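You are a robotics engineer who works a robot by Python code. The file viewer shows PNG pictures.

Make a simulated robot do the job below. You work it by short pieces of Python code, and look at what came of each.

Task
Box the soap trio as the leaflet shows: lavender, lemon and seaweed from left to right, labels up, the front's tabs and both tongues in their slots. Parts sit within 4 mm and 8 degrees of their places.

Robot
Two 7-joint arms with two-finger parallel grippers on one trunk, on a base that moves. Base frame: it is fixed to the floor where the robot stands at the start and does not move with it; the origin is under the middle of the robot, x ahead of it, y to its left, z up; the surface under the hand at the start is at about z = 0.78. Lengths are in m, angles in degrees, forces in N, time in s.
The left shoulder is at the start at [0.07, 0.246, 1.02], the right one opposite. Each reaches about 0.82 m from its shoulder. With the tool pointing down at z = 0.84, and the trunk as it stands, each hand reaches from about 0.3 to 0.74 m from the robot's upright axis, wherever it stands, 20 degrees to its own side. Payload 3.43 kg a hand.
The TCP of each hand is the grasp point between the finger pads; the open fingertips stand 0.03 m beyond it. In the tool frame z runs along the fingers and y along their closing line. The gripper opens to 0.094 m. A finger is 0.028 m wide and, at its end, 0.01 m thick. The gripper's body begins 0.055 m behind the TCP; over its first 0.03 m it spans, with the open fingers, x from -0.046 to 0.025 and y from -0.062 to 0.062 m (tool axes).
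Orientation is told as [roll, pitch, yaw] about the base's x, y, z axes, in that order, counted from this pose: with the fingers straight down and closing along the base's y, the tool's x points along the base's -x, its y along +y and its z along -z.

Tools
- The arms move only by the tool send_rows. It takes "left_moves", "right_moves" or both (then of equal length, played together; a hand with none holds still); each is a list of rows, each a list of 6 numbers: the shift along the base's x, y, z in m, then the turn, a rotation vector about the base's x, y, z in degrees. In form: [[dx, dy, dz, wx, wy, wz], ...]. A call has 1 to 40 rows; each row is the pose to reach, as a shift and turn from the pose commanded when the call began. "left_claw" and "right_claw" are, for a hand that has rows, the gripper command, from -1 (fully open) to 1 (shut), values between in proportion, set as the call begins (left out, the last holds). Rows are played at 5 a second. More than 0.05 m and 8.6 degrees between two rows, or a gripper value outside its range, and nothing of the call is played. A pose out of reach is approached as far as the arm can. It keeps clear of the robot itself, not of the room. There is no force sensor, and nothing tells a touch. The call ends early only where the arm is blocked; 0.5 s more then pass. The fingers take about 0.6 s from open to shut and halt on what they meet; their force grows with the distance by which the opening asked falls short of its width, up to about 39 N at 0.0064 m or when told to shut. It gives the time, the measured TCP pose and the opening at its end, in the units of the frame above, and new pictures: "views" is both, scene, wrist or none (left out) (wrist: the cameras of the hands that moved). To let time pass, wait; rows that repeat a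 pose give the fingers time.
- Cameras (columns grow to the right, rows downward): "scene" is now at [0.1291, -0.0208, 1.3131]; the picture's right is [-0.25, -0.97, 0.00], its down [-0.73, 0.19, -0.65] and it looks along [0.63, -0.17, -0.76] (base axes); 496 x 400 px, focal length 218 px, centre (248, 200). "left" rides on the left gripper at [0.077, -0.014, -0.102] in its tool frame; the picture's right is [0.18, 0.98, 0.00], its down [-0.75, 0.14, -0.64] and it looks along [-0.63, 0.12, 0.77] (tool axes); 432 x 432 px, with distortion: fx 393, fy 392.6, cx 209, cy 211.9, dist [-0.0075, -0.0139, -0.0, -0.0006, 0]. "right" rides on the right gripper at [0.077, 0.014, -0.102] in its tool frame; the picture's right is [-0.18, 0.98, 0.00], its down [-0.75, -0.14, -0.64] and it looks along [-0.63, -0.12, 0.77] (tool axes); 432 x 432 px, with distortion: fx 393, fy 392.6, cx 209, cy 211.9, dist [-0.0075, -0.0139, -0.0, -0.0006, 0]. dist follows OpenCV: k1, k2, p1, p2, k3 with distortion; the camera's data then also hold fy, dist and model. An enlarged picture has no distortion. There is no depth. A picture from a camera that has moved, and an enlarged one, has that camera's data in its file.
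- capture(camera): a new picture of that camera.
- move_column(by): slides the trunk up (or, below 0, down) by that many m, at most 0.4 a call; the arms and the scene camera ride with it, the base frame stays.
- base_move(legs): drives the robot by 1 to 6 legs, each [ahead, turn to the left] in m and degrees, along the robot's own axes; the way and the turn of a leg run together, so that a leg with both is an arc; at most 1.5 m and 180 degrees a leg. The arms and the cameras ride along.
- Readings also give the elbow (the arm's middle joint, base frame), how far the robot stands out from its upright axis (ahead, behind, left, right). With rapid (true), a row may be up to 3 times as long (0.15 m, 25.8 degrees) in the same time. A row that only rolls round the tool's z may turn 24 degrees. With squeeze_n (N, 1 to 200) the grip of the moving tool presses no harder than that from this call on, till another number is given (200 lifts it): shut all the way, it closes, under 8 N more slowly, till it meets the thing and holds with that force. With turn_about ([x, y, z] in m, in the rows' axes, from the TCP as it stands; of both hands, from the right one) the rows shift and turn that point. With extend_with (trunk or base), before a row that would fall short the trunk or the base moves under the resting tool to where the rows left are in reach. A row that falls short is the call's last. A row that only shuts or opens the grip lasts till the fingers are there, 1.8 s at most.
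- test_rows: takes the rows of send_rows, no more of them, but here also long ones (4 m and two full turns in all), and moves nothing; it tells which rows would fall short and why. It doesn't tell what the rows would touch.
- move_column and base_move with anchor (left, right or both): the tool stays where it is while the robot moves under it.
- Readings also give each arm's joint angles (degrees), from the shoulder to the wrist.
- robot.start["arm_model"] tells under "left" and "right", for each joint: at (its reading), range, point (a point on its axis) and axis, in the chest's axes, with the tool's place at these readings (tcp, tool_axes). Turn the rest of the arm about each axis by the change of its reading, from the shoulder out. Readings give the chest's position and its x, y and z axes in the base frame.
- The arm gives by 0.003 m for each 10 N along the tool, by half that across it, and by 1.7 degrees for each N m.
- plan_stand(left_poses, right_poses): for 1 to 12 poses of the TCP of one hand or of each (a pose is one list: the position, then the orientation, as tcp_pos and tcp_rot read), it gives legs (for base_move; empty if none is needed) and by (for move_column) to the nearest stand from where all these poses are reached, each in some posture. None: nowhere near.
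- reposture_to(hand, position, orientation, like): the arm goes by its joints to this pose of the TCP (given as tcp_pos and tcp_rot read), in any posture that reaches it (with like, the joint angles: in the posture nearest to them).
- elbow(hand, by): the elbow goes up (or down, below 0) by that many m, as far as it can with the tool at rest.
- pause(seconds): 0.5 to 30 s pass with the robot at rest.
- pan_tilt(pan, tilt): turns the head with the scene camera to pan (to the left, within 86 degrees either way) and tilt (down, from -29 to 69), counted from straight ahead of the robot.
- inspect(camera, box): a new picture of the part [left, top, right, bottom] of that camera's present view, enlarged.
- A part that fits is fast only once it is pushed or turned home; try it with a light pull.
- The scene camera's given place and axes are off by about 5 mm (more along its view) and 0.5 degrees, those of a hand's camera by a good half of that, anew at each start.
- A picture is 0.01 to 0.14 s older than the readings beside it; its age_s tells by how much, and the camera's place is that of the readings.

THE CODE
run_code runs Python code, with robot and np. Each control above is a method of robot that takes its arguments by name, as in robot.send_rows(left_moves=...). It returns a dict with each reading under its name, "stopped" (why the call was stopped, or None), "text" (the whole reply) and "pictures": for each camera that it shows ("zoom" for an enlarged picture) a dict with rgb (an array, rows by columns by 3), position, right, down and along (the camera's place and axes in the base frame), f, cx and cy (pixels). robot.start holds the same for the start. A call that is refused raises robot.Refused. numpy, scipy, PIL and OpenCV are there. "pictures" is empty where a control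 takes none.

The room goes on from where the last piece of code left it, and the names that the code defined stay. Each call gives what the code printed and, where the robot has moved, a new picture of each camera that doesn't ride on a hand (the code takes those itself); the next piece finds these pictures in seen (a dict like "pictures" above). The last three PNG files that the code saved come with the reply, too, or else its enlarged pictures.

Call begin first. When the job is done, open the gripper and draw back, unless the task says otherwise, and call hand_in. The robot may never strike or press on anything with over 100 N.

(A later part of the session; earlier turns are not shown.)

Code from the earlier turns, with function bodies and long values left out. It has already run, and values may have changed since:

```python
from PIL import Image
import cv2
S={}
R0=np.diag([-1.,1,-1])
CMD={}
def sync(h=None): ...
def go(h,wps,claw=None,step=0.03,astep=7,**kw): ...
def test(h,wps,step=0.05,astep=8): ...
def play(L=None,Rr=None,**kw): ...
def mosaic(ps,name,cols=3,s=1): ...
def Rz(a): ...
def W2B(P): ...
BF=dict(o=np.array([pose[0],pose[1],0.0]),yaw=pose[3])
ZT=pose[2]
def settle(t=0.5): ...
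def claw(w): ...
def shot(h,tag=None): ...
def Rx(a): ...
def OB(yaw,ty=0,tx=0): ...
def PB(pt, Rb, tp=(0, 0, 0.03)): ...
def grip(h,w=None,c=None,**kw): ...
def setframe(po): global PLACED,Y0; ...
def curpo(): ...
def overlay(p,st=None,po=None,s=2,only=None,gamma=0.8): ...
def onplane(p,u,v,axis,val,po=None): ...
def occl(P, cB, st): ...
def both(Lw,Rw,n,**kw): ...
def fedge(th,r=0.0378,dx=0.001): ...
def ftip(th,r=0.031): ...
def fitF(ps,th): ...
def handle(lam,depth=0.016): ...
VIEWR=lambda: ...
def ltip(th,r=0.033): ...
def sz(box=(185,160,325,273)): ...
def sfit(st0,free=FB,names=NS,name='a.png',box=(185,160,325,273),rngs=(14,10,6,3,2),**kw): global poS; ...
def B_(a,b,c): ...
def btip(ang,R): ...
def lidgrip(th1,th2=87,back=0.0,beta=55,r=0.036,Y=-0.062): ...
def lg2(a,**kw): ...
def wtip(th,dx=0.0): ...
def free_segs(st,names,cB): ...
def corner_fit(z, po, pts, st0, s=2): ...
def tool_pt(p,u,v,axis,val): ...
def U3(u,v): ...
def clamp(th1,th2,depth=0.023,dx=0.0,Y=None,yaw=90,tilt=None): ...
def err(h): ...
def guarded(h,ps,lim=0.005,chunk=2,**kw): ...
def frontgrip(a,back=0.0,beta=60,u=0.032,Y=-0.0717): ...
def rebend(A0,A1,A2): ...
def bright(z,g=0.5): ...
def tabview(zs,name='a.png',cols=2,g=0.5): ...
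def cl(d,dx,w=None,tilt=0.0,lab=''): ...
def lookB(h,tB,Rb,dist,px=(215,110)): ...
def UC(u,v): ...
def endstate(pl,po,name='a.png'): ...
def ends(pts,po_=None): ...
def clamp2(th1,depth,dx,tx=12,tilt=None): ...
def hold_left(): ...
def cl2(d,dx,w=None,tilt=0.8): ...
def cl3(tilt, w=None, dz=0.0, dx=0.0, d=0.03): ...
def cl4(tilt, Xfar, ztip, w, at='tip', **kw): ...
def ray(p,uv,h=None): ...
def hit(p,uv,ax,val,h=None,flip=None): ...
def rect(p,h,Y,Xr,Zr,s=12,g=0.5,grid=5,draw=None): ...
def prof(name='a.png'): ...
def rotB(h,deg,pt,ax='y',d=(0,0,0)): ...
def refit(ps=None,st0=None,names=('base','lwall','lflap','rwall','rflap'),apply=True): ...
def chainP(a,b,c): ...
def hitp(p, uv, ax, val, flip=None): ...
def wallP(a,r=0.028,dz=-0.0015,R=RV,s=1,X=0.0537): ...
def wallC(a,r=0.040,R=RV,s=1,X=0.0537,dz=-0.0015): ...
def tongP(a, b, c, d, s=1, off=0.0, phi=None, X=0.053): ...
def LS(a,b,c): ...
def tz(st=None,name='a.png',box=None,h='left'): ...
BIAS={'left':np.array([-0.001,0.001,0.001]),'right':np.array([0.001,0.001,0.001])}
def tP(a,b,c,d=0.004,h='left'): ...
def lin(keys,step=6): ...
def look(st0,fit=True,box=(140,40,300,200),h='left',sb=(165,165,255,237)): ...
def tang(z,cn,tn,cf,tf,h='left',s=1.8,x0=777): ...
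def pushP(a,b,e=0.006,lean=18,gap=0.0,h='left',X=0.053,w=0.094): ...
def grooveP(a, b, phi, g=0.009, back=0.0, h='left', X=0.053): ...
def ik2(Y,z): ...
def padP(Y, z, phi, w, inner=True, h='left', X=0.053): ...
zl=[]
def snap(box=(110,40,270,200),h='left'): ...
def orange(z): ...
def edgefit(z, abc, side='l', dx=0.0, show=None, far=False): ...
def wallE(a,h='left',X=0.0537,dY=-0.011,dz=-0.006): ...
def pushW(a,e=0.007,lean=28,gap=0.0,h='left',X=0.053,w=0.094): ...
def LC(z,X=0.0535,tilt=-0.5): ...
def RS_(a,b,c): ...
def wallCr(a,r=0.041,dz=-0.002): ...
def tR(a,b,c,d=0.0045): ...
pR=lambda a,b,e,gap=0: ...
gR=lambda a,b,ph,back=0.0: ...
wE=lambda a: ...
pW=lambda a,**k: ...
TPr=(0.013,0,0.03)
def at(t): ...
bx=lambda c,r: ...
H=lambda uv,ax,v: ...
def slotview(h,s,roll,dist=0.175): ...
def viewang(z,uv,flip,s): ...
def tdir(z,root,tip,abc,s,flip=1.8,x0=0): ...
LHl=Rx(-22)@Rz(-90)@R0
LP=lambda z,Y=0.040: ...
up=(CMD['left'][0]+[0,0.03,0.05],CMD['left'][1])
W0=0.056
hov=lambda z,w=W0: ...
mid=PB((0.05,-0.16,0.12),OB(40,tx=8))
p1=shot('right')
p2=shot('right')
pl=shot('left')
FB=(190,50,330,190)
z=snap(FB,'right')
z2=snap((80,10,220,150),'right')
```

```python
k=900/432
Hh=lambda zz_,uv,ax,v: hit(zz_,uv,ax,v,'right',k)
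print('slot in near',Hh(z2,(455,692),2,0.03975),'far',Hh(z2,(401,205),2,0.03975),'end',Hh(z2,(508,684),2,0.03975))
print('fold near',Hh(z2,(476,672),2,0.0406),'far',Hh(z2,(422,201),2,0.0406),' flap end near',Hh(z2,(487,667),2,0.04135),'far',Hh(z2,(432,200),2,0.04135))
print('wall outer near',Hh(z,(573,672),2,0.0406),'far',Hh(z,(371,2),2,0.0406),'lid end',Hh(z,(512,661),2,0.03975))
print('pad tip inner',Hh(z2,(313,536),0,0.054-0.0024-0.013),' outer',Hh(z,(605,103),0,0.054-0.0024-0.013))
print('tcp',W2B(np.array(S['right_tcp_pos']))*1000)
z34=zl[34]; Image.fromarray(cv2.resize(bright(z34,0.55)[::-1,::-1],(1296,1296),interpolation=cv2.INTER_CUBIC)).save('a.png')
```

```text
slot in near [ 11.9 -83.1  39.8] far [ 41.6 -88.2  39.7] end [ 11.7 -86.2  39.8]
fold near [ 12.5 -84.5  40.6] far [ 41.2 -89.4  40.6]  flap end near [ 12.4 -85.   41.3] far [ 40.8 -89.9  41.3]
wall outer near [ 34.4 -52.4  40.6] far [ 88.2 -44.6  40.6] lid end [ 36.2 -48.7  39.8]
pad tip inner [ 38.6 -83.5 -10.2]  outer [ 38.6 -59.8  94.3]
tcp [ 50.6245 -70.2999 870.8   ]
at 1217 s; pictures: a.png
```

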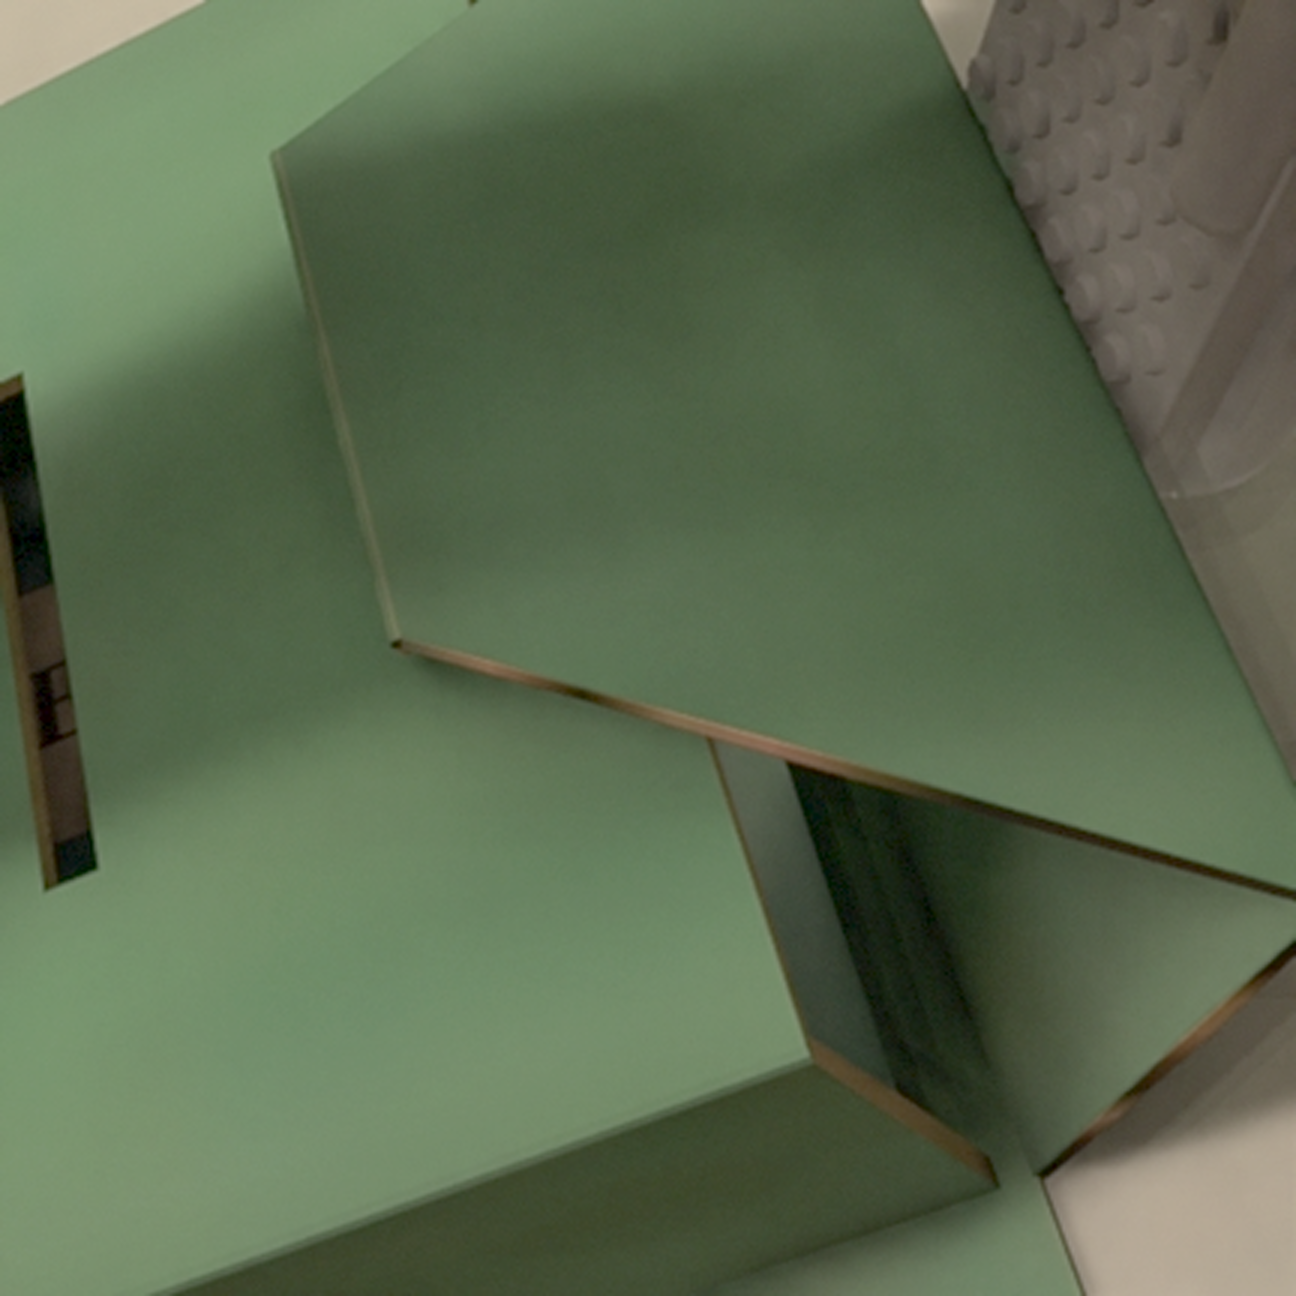

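```python
z,z2=z2,z
z,z2=z,z2
print('slot in near',Hh(z2,(455,692),2,0.03975),'far',Hh(z2,(401,205),2,0.03975),'end',Hh(z2,(508,684),2,0.03975))
print('fold near',Hh(z2,(476,672),2,0.0406),'far',Hh(z2,(422,201),2,0.0406),' flap end near',Hh(z2,(487,667),2,0.04135),'far',Hh(z2,(432,200),2,0.04135))
print('wall outer near',Hh(z,(573,672),2,0.0406),'far',Hh(z,(371,2),2,0.0406),'lid end',Hh(z,(512,661),2,0.03975))
print('pad tip inner',Hh(z2,(313,536),0,0.054-0.0024-0.013),' outer',Hh(z,(605,103),0,0.054-0.0024-0.013))
po_now=curpo(); setframe(np.array([0.3963,-0.0439,ZT,-17.02]))
for uv in ((45,890),(98,868),(22,373),(808,1042),(710,738)): print(hit(z34,uv,2,0.03975,'right',3))
setframe(po_now)
```

```text
slot in near [ 35.  -45.   39.8] far [ 70.6 -45.   39.8] end [ 34.8 -48.3  39.8]
fold near [ 35.6 -46.5  40.6] far [ 70.1 -46.6  40.6]  flap end near [ 35.5 -47.3  41.3] far [ 69.6 -47.3  41.3]
wall outer near [ 11.4 -89.8  40.6] far [ 56.1 -90.1  40.6] lid end [ 12.9 -86.8  39.8]
pad tip inner [ 38.6 -39.6  56.7]  outer [ 38.6 -99.   54.8]
frame {'o': array([ 0.3963, -0.0439,  0.    ]), 'yaw': np.float64(-17.02)}
[ 36.7 -44.   39.8]
[ 36.8 -47.7  39.8]
[ 72.4 -47.6  39.8]
[ 13.9 -86.1  39.8]
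[ 30.5 -86.   39.8]
frame {'o': array([ 0.4136, -0.0595,  0.    ]), 'yaw': np.float64(-8.877293464501172)}
at 1217 s; pictures: none, as the robot has not moved
```

```python
sync()
go('left',[LP(0.048)],step=0.008,quiet=True); settle(); print(np.round(err('left')*1000,1),S['left_tcp_rot'])
for zt in (0.044,0.042,0.040,0.0385):
    go('left',[LP(zt)],quiet=True); settle(); print(zt,np.round(err('left')*1000,1),S['left_tcp_rot'])
pl=shot('left'); mosaic([overlay(pl)],'a.png',1)
```

```text
[-0.8 -0.7  1.7] [0.0, -22.2, -98.8]
0.044 [-2.5 -0.9  1. ] [0.0, -22.2, -98.8]
0.042 [-1.3 -0.3  0.7] [0.0, -22.2, -98.8]
0.04 [-1.  -0.2  1.2] [0.0, -22.2, -98.8]
0.0385 [-2.1  0.5  2.8] [0.0, -22.2, -98.8]
at 1222 s; pictures: scene, a.png
```

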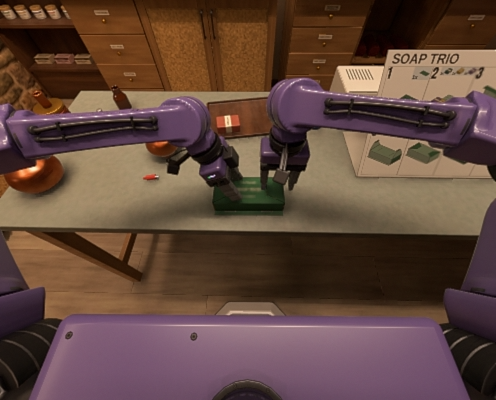

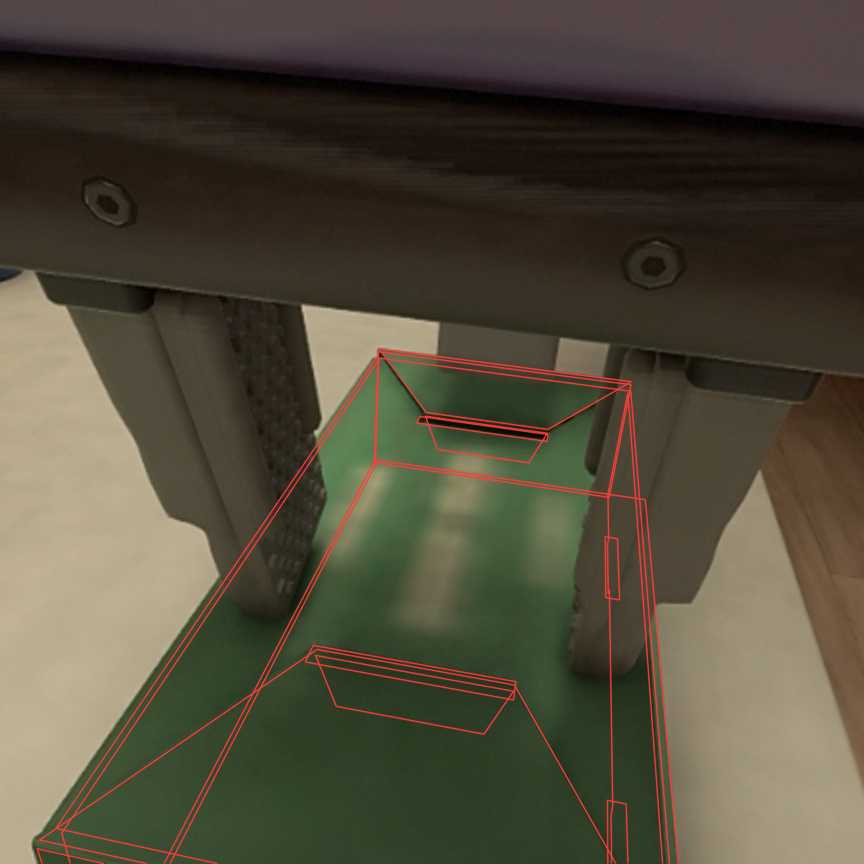

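```python
go('left',[LP(0.0365)],quiet=True); settle(); print('left',np.round(err('left')*1000,1),S['left_tcp_rot'])
W0=0.051
def pinP(eps=0,BY=0.0886,dz=0.0,w=0.0434,X=0.0528,tilt=2):
    # hand pose that holds the flap lengthwise; flap turned up by eps about its hinge B at |Y|=BY
    e=np.radians(eps); f=np.array([-np.cos(e),np.sin(e)]); n=np.array([np.sin(e),np.cos(e)])
    Bz=-0.00075+np.sqrt(0.0415**2-(BY-0.089)**2)
    q=np.array([BY,Bz])+f*(w-0.00075)+n*(-0.001+dz)
    return padP(q[0],q[1],90-tilt-eps,w,inner=True,h='right',X=X)
go('right',[pinP(dz=0.008)],claw=claw(W0),step=0.008,quiet=True); settle(); print(np.round(err('right')*1000,1),S['right_tcp_rot'],S['right_width'])
go('right',[pinP(dz=0.003)],step=0.008,quiet=True); settle(); print(np.round(err('right')*1000,1),S['right_tcp_rot'])
FI=(215,45,325,155); FO=(70,25,180,135)
def two(name='a.png',extra=None):
    a=snap(FO,'right'); b=snap(FI,'right')
    ims=[cv2.resize(bright(x,0.55),(864,864),interpolation=cv2.INTER_CUBIC) for x in (b,a)]
    mosaic(ims,name,2); return b,a
zi,zo=two()
```

```text
left [-2.1  0.6  4.7] [0.1, -22.5, -98.7]
[ 1.6 -1.  -0.3] [2.4, 0.0, -9.0] 0.0509
[2.7 2.2 0.6] [2.4, 0.0, -9.0]
at 1226 s; pictures: scene, a.png
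```

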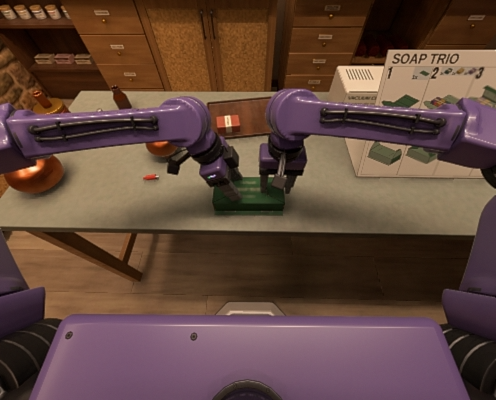

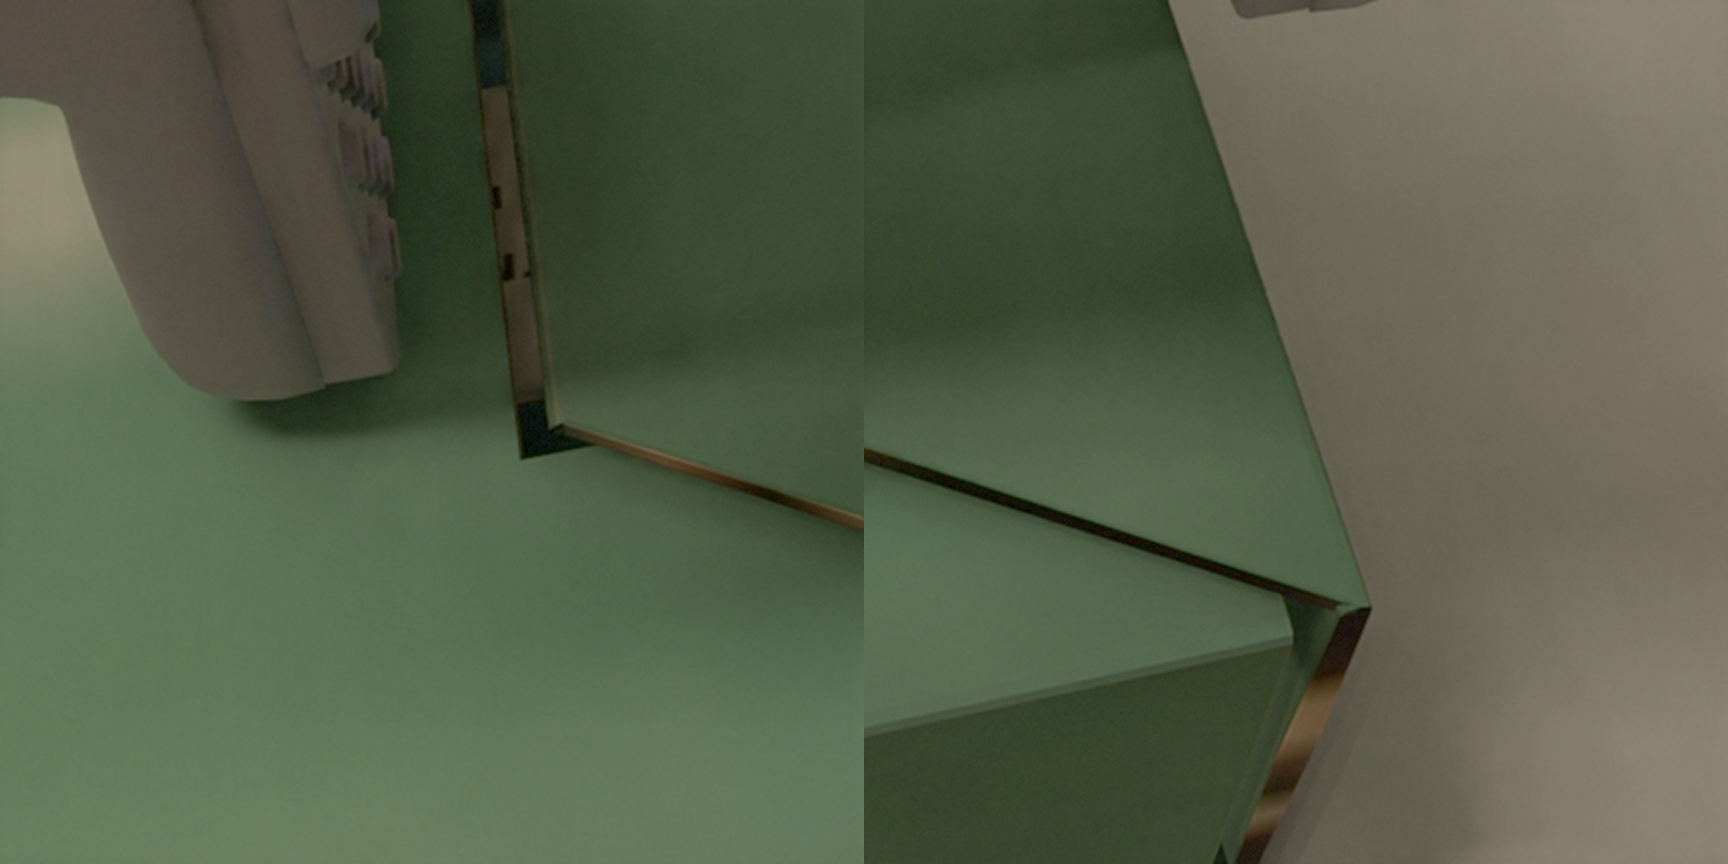

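```python
k=2
print('slot in near',Hh(zi,(520,459),2,0.03975),'fold',Hh(zi,(548,428),2,0.0406),'wall',Hh(zo,(1371-864,607),2,0.0406))
print('pad',Hh(zi,(398,371),2,0.043),Hh(zo,(1238-864,16),2,0.0413))
print('cmd',W2B(CMD['right'][0])*1000,'read',W2B(np.array(S['right_tcp_pos']))*1000)
```

```text
slot in near [ 34.6 -45.7  39.8] fold [ 35.5 -47.2  40.6] wall [ 11.1 -90.6  40.6]
pad [ 38.5 -41.   43. ] [ 38.2 -93.6  41.3]
cmd [ 51.8    -69.5187 852.6346] read [ 54.518  -67.3639 853.2   ]
at 1226 s; pictures: none, as the robot has not moved
```

```python
OFF=np.array([0,-0.001,0.0])
def pin(*a,**k):
    P=pinP(*a,**k); return (P[0]+Rz(BF['yaw'])@OFF,P[1])
FI=(215,70,305,160); FO=(70,45,190,165)
zs_=[]
for dz in (0.001,0,-0.001,-0.002):
    go('right',[pin(dz=dz)],step=0.008,quiet=True); settle(); print(dz,np.round(err('right')*1000,1),S['right_tcp_rot'])
    zs_.append(snap(FI,'right'))
mosaic([cv2.resize(bright(x,0.55),(756,756),interpolation=cv2.INTER_CUBIC) for x in zs_],'a.png',2)
```

```text
0.001 [1.  0.7 0.8] [2.3, 0.0, -9.1]
0 [ 0.8 -0.1 -0.3] [2.6, 0.0, -9.0]
-0.001 [ 1.1 -0.1  0.6] [2.6, -0.1, -9.2]
-0.002 [ 1.1 -0.2  1.4] [2.6, -0.1, -9.1]
at 1230 s; pictures: scene, a.png
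```

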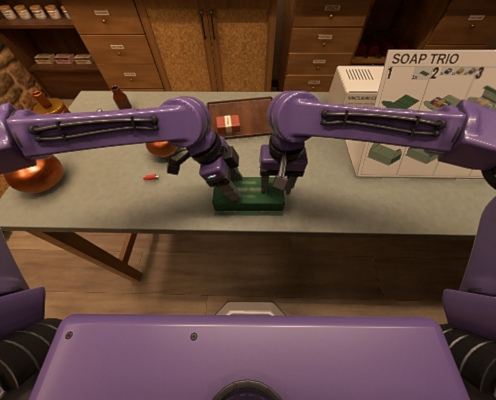

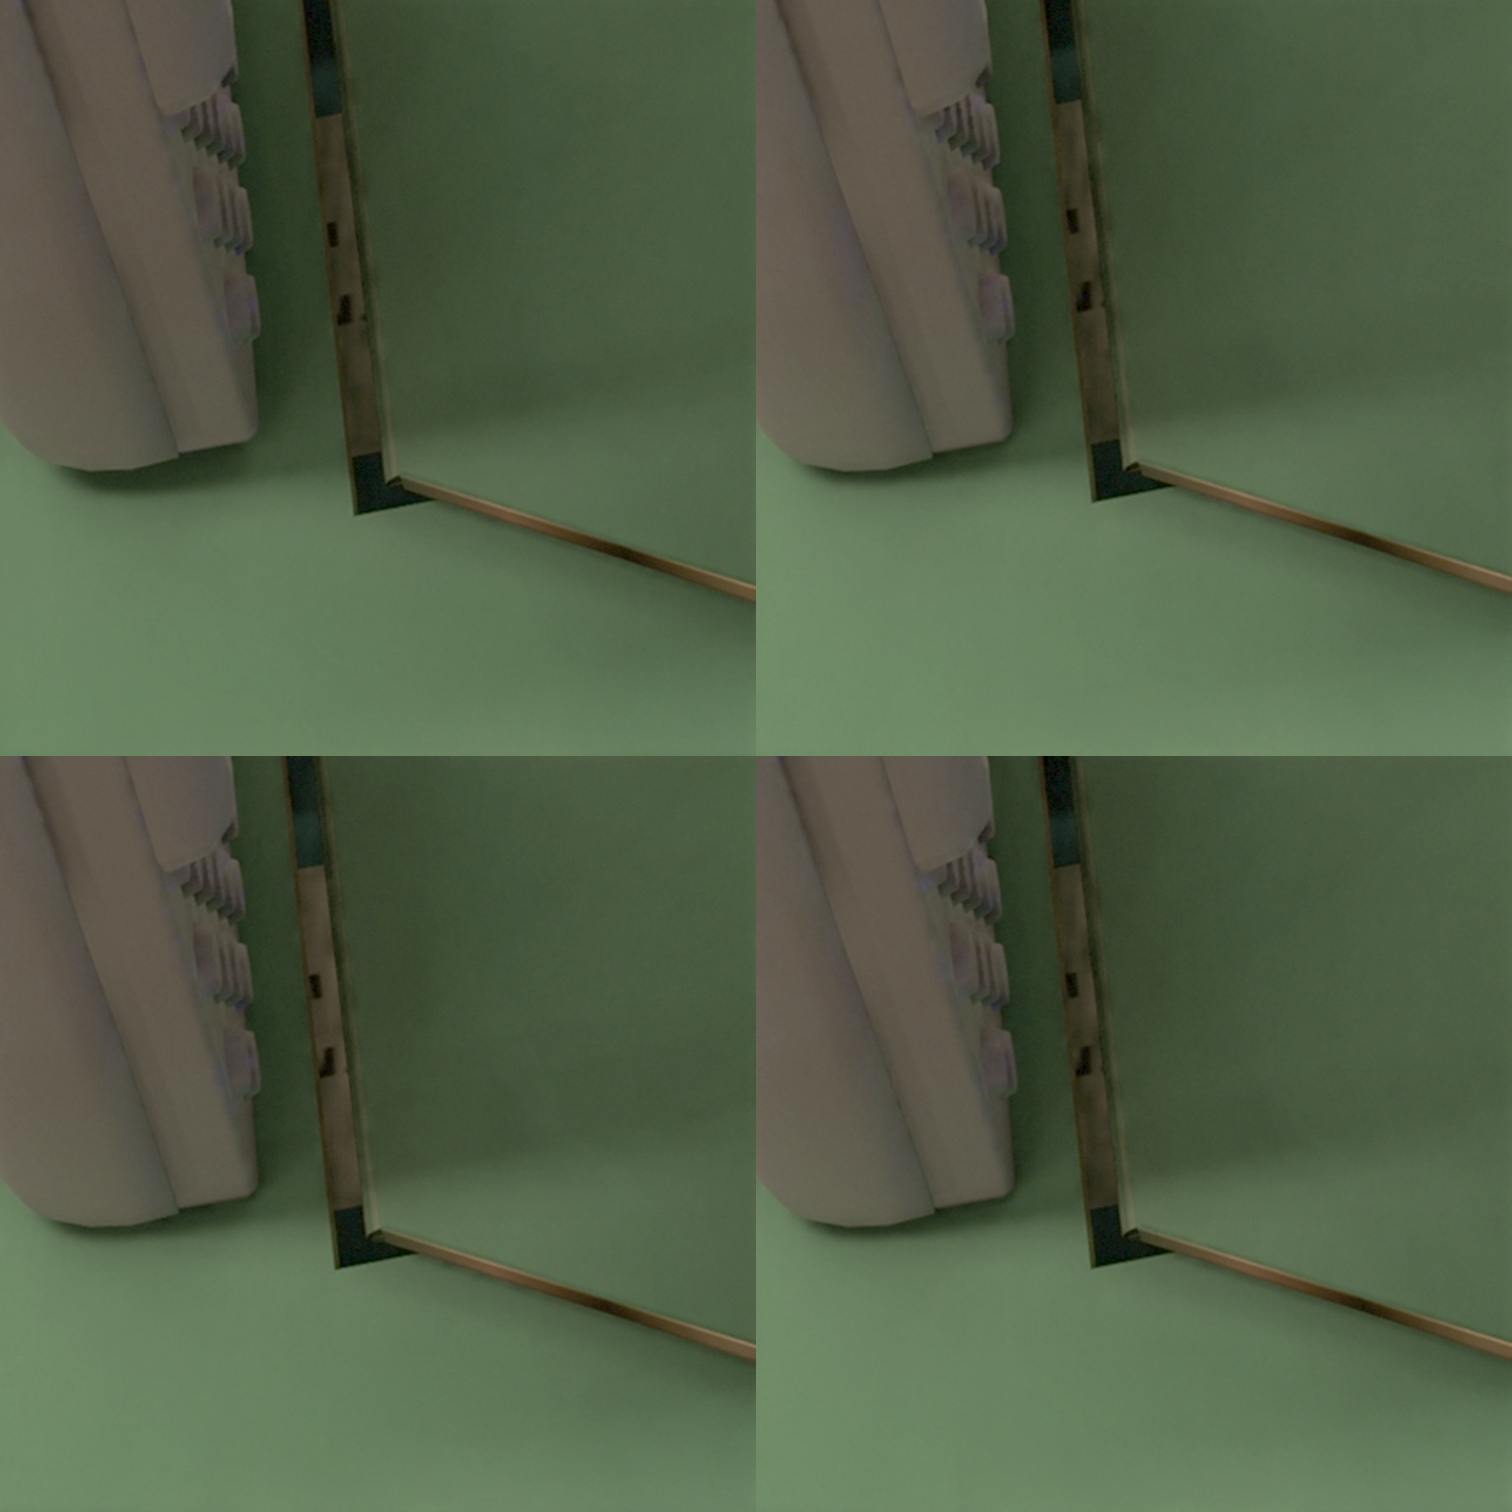

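```python
go('right',[pin(dz=-0.001)],quiet=True)
grip('right',w=0.0405,squeeze_n=7); settle(1.0); print(S['right_width'],np.round(err('right')*1000,1))
FI=(200,70,290,160)
zi,zo=two()
```

```text
right pos [0.4551, -0.1373, 0.8493] err mm [ 1.2 -0.1  0.7] rot [2.5, 0.0, -9.0] w 0.043 t 1231.1
0.0429 [1.2 0.1 0.7]
at 1232 s; pictures: scene, a.png
```

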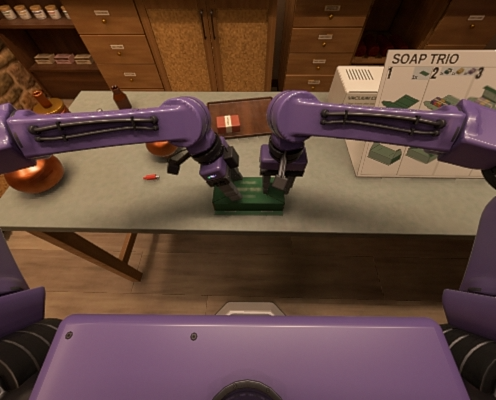

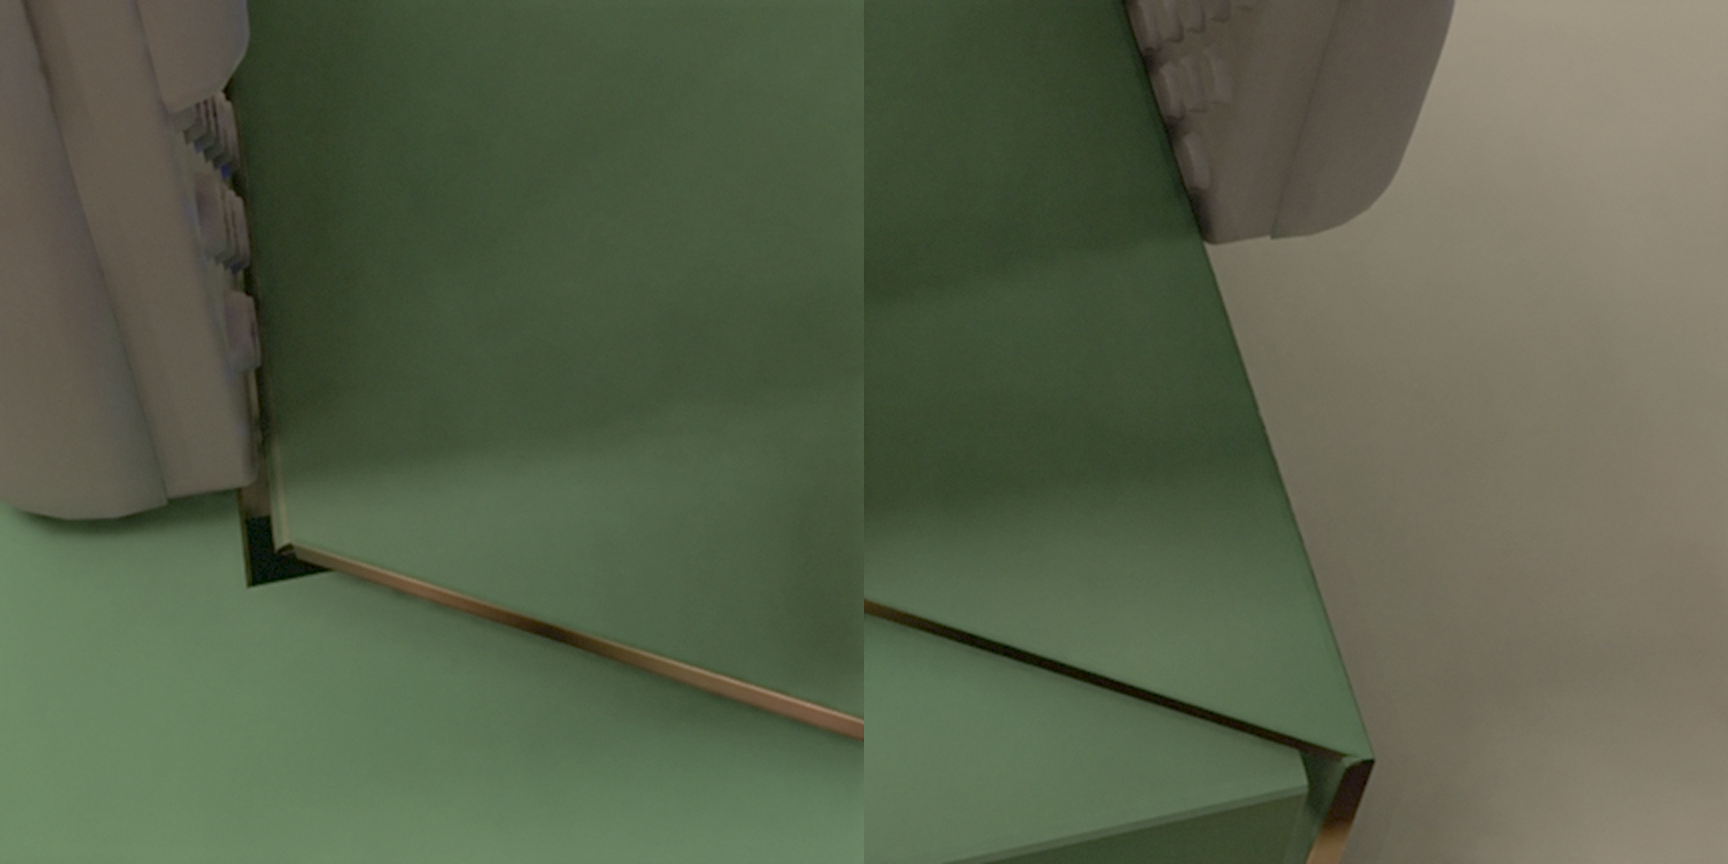

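```python
zi0,zo0=zi,zo; pl0=snap((150,190,260,300),'left')
play(Rr=[pin(e,BY=0.0885,dz=-0.0006) for e in (0,1,2,3,4)],quiet=True); settle(); print(S['right_width'],np.round(err('right')*1000,1),S['right_tcp_rot'])
zi,zo=two(); pl1=snap((150,190,260,300),'left')
mosaic([cv2.resize(bright(x,0.55),(756,756),interpolation=cv2.INTER_CUBIC) for x in (pl0,pl1)],'b.png',2)
```

```text
0.0424 [1.  0.5 0.9] [6.0, 0.0, -8.9]
at 1234 s; pictures: scene, a.png, b.png
```

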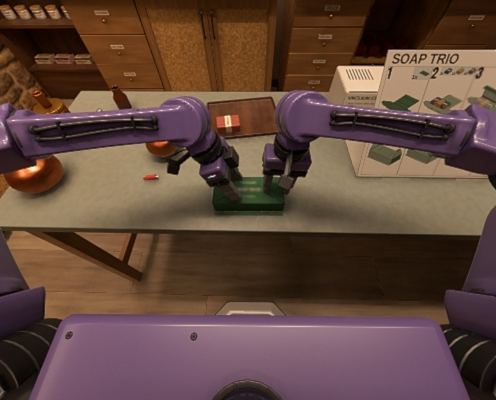

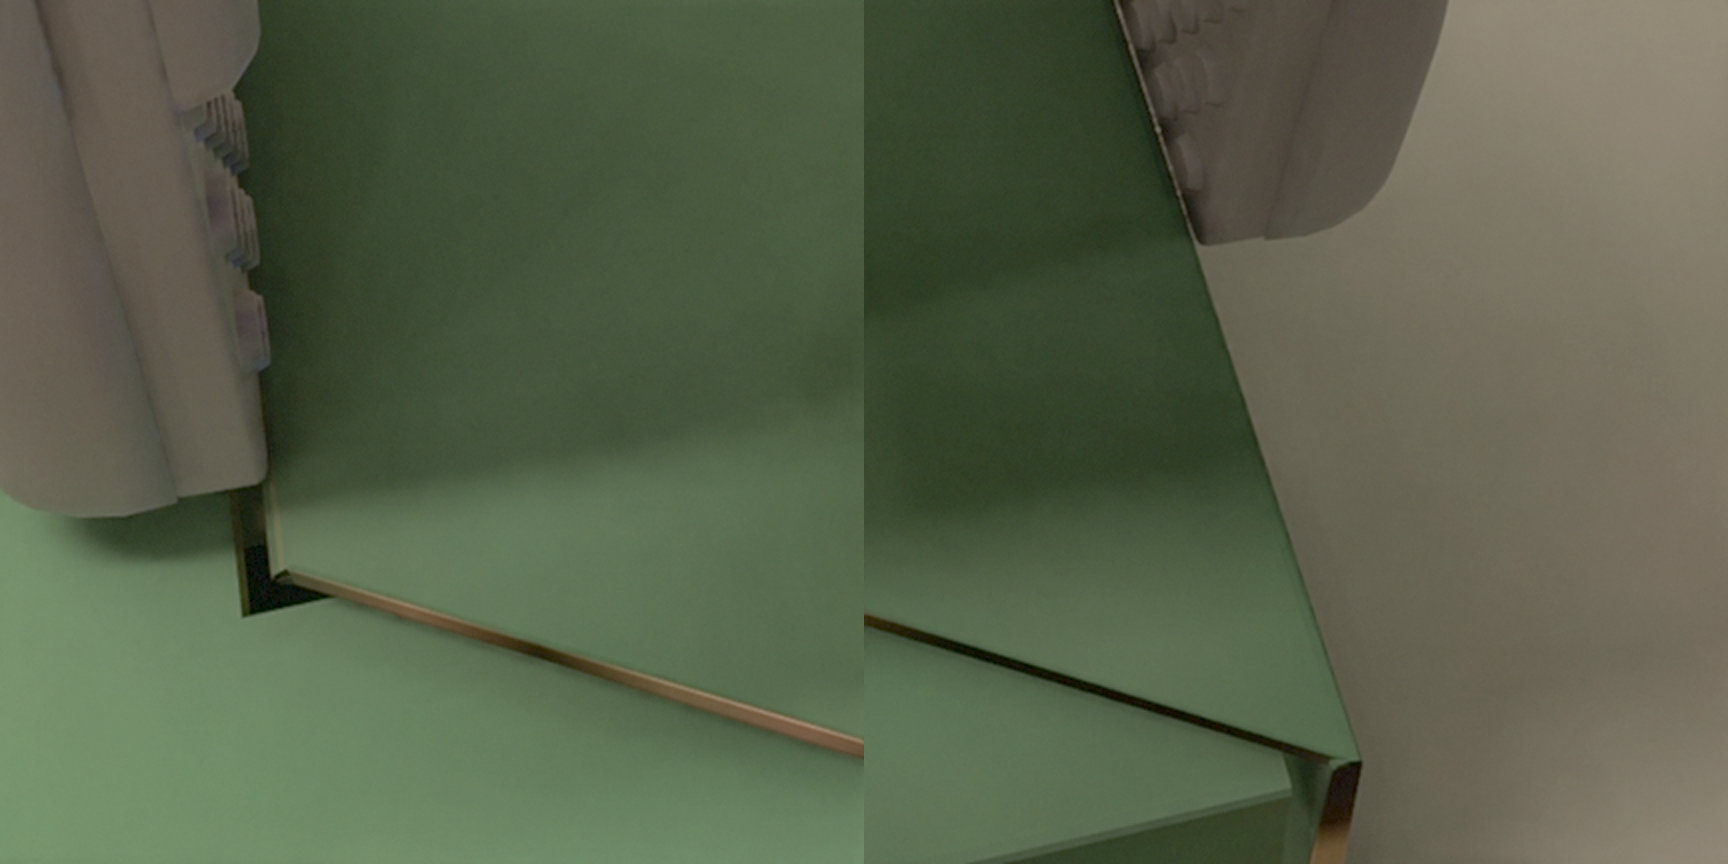

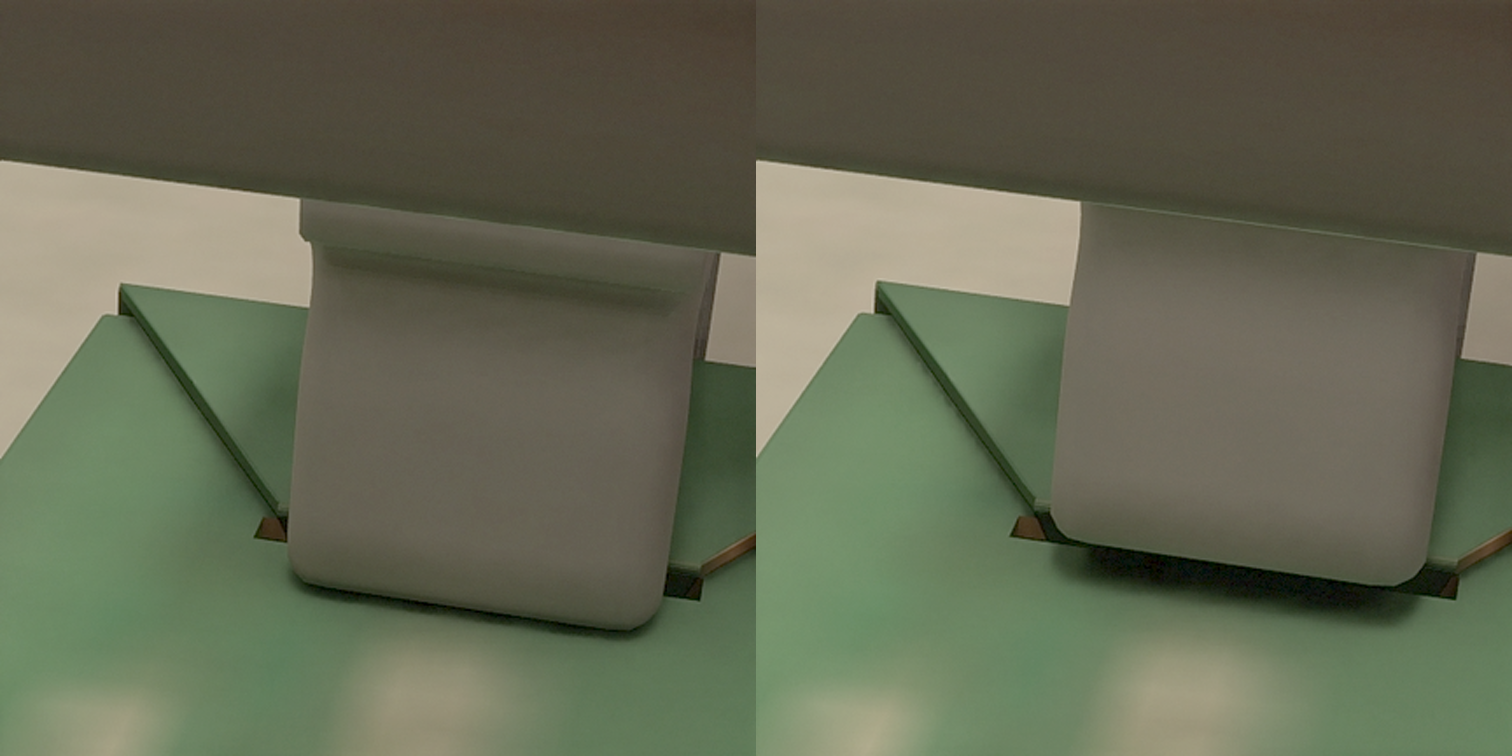

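```python
grip('right',w=0.051,quiet=True)
play(Rr=[pin(2,dz=0.001),pin(0,dz=0.001),pin(0,dz=0),pin(0,dz=-0.0015)],quiet=True); settle()
grip('right',w=0.0402,squeeze_n=20); settle(0.5); print(S['right_width'],np.round(err('right')*1000,1))
zi0=snap(FI,'right'); LB=(150,190,260,300); pl0=snap(LB,'left')
play(Rr=[pin(e,BY=0.0885,dz=-0.001) for e in (0,1,2,3,4)],quiet=True); settle(); print(S['right_width'],np.round(err('right')*1000,1),S['right_tcp_rot'])
zi=snap(FI,'right'); pl1=snap(LB,'left')
mosaic([cv2.resize(bright(x,0.55),(756,756),interpolation=cv2.INTER_CUBIC) for x in (zi0,zi,pl0,pl1)],'b.png',2)
```

```text
right pos [0.4565, -0.1366, 0.8501] err mm [2.6 0.6 2. ] rot [2.6, -0.1, -8.8] w 0.0425 t 1236.8
0.0424 [2.4 1.  2. ]
0.0396 [ 1.6 -0.1  0.4] [6.1, -0.2, -8.8]
at 1239 s; pictures: scene, b.png
```

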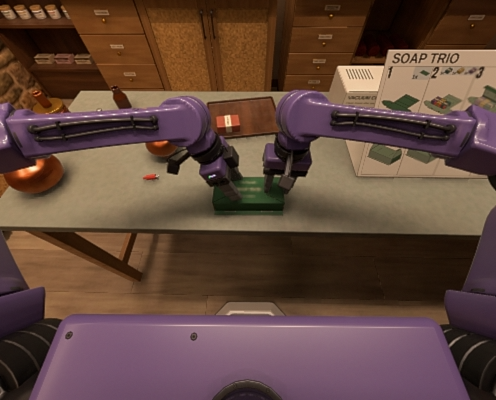

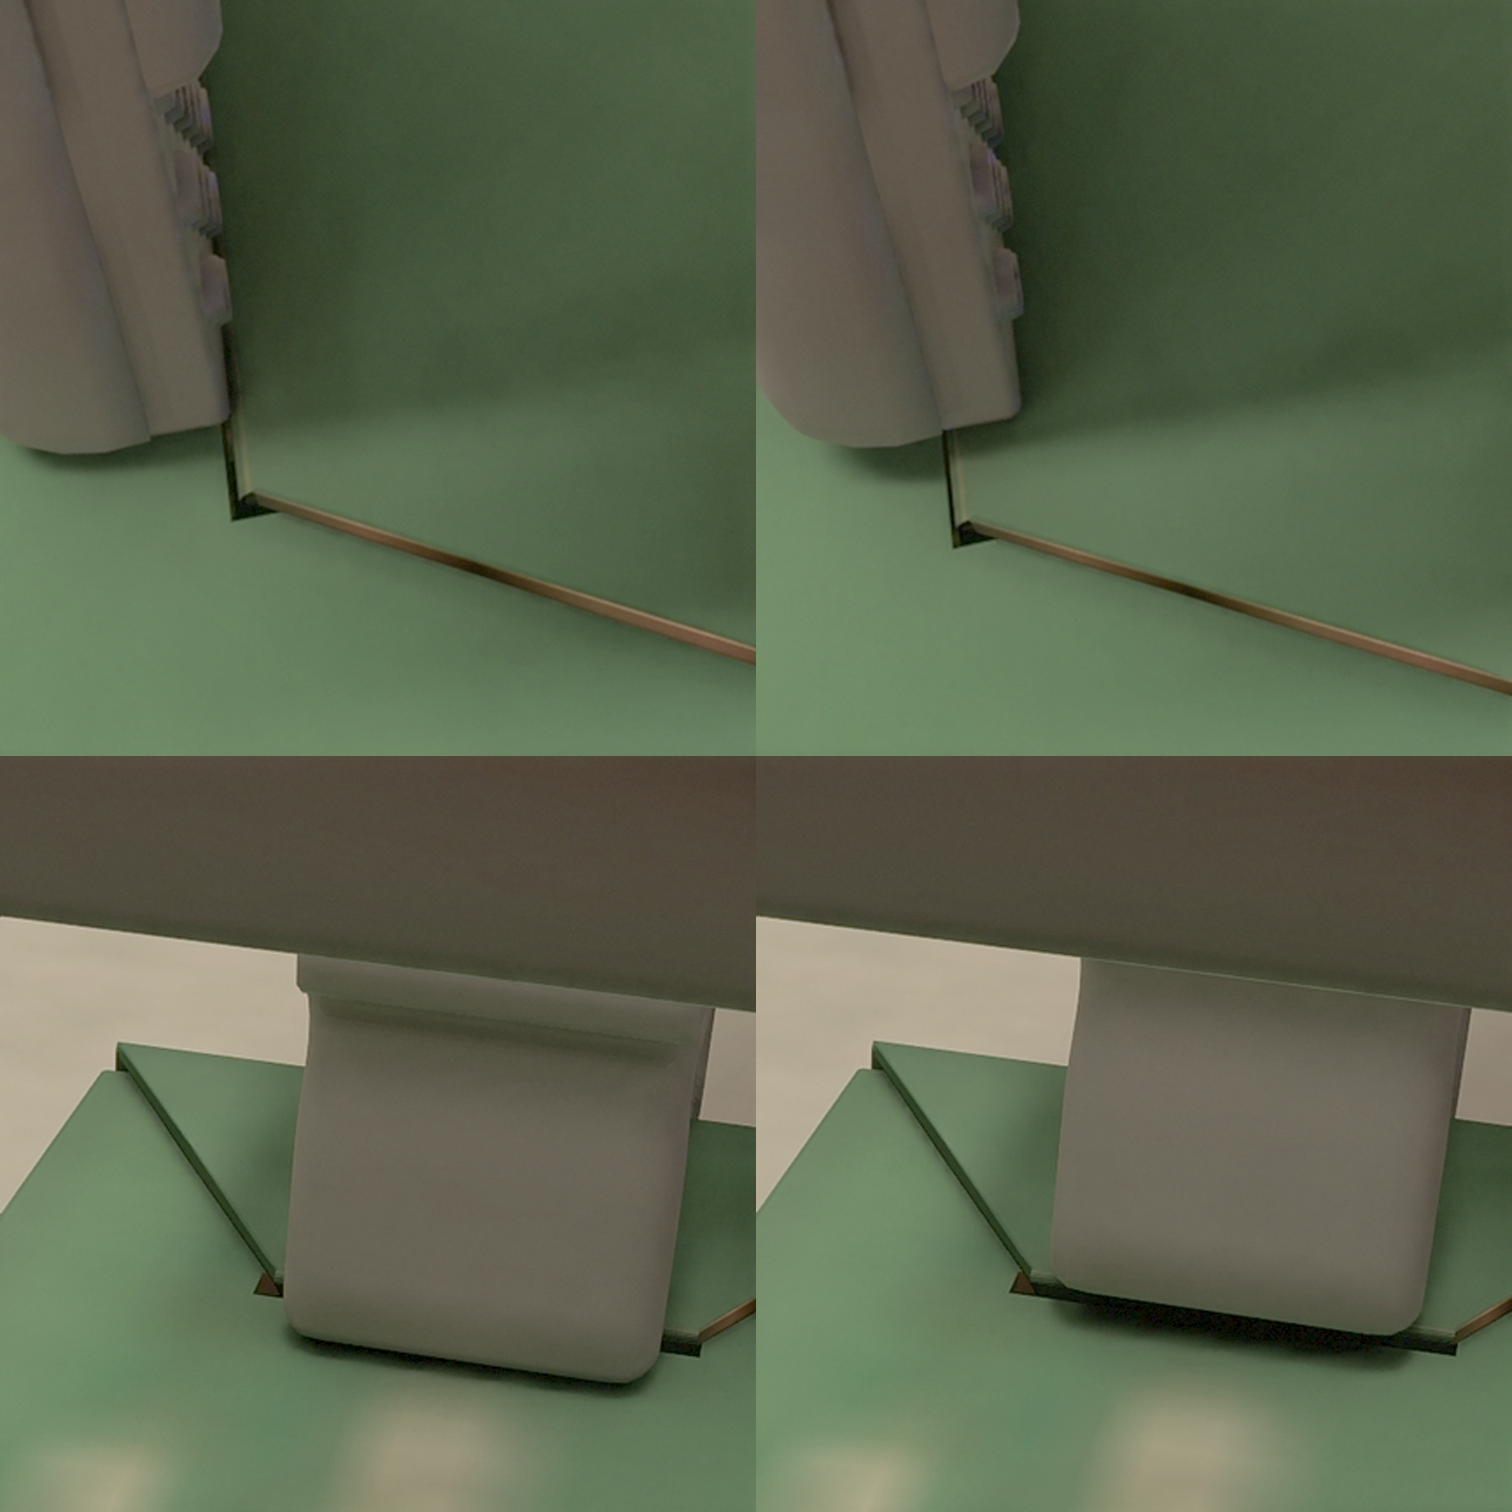

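```python
grip('right',w=0.052,squeeze_n=200,quiet=True)
go('right',[pin(2,dz=0.004),pin(0,dz=0.025)],step=0.012,quiet=True)
OFF2=np.array([0.0,0.0,0.0])
def dia(eps=0,BY=0.08915,dz=0.0,w=0.0715,s=0.009,tilt=-1.2,dm=0.0):
    Re=Rx(eps); Bz=-0.00075+np.sqrt(0.0415**2-(BY-0.089)**2)
    e=np.array([-0.499,-0.867,0]); m=np.array([0.867,-0.499,0])
    q=np.array([0.0358,0.0419,-0.001+dz])+s*e+dm*m
    P=PB(np.array([0,-BY,Bz])+Re@q+OFF2,Re@OB(60)@Rx(tilt),(0,w/2,0.031)); return (P[0]-Rz(BF['yaw'])@BIAS['right'],P[1])
print(np.round(Rx(10)@[0,1,0],3))
test('right',[dia(dz=0.03),dia(dz=0.0),dia(10),dia(10,BY=0.093)])
go('right',[dia(dz=0.03)],claw=claw(0.08),quiet=True)
go('right',[dia(dz=0.005)],step=0.01,quiet=True); settle(); print(np.round(err('right')*1000,1),np.round(err('left')*1000,1),S['right_tcp_rot'],S['right_joint angles'])
p=shot('right'); pl=shot('left'); mosaic([overlay(p),overlay(pl)],'a.png',2)
```

```text
[0.    0.985 0.174]
every row is in reach
[1.3 0.7 0.3] [-2.3  0.6  4.7] [1.3, 0.3, 51.2] [96.5, 34.0, 92.1, 107.4, -43.8, -114.8, 52.0]
at 1245 s; pictures: scene, a.png
```

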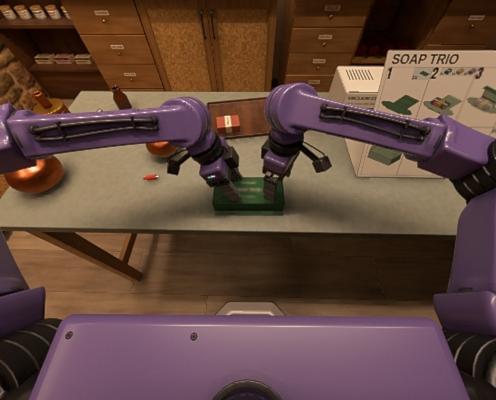

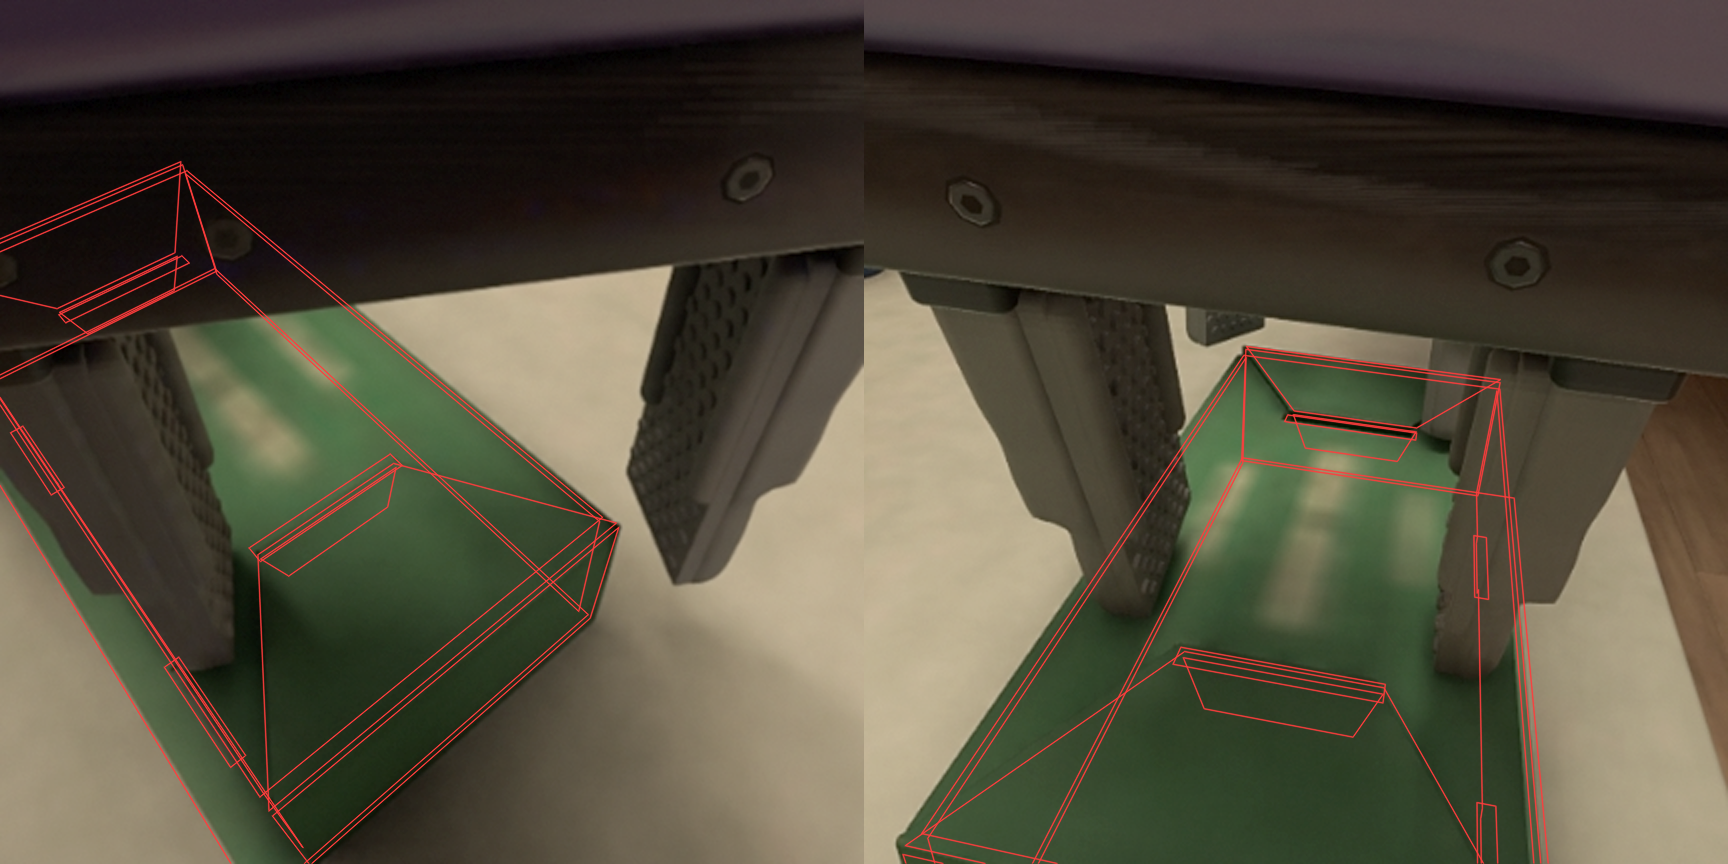

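```python
play(L=[LP(0.035)],Rr=[dia(dz=0.001)],quiet=True); go('right',[dia(dz=-0.0005)],quiet=True); settle(); print(np.round(err('right')*1000,1),np.round(err('left')*1000,1),S['right_tcp_rot'],S['right_width'])
FI=(250,70,370,190); FO=(60,110,180,230)
zi,zo=two()
```

```text
[1.  1.8 0.4] [-2.6  0.6  6.1] [1.4, 0.0, 51.1] 0.0801
at 1247 s; pictures: scene, a.png
```

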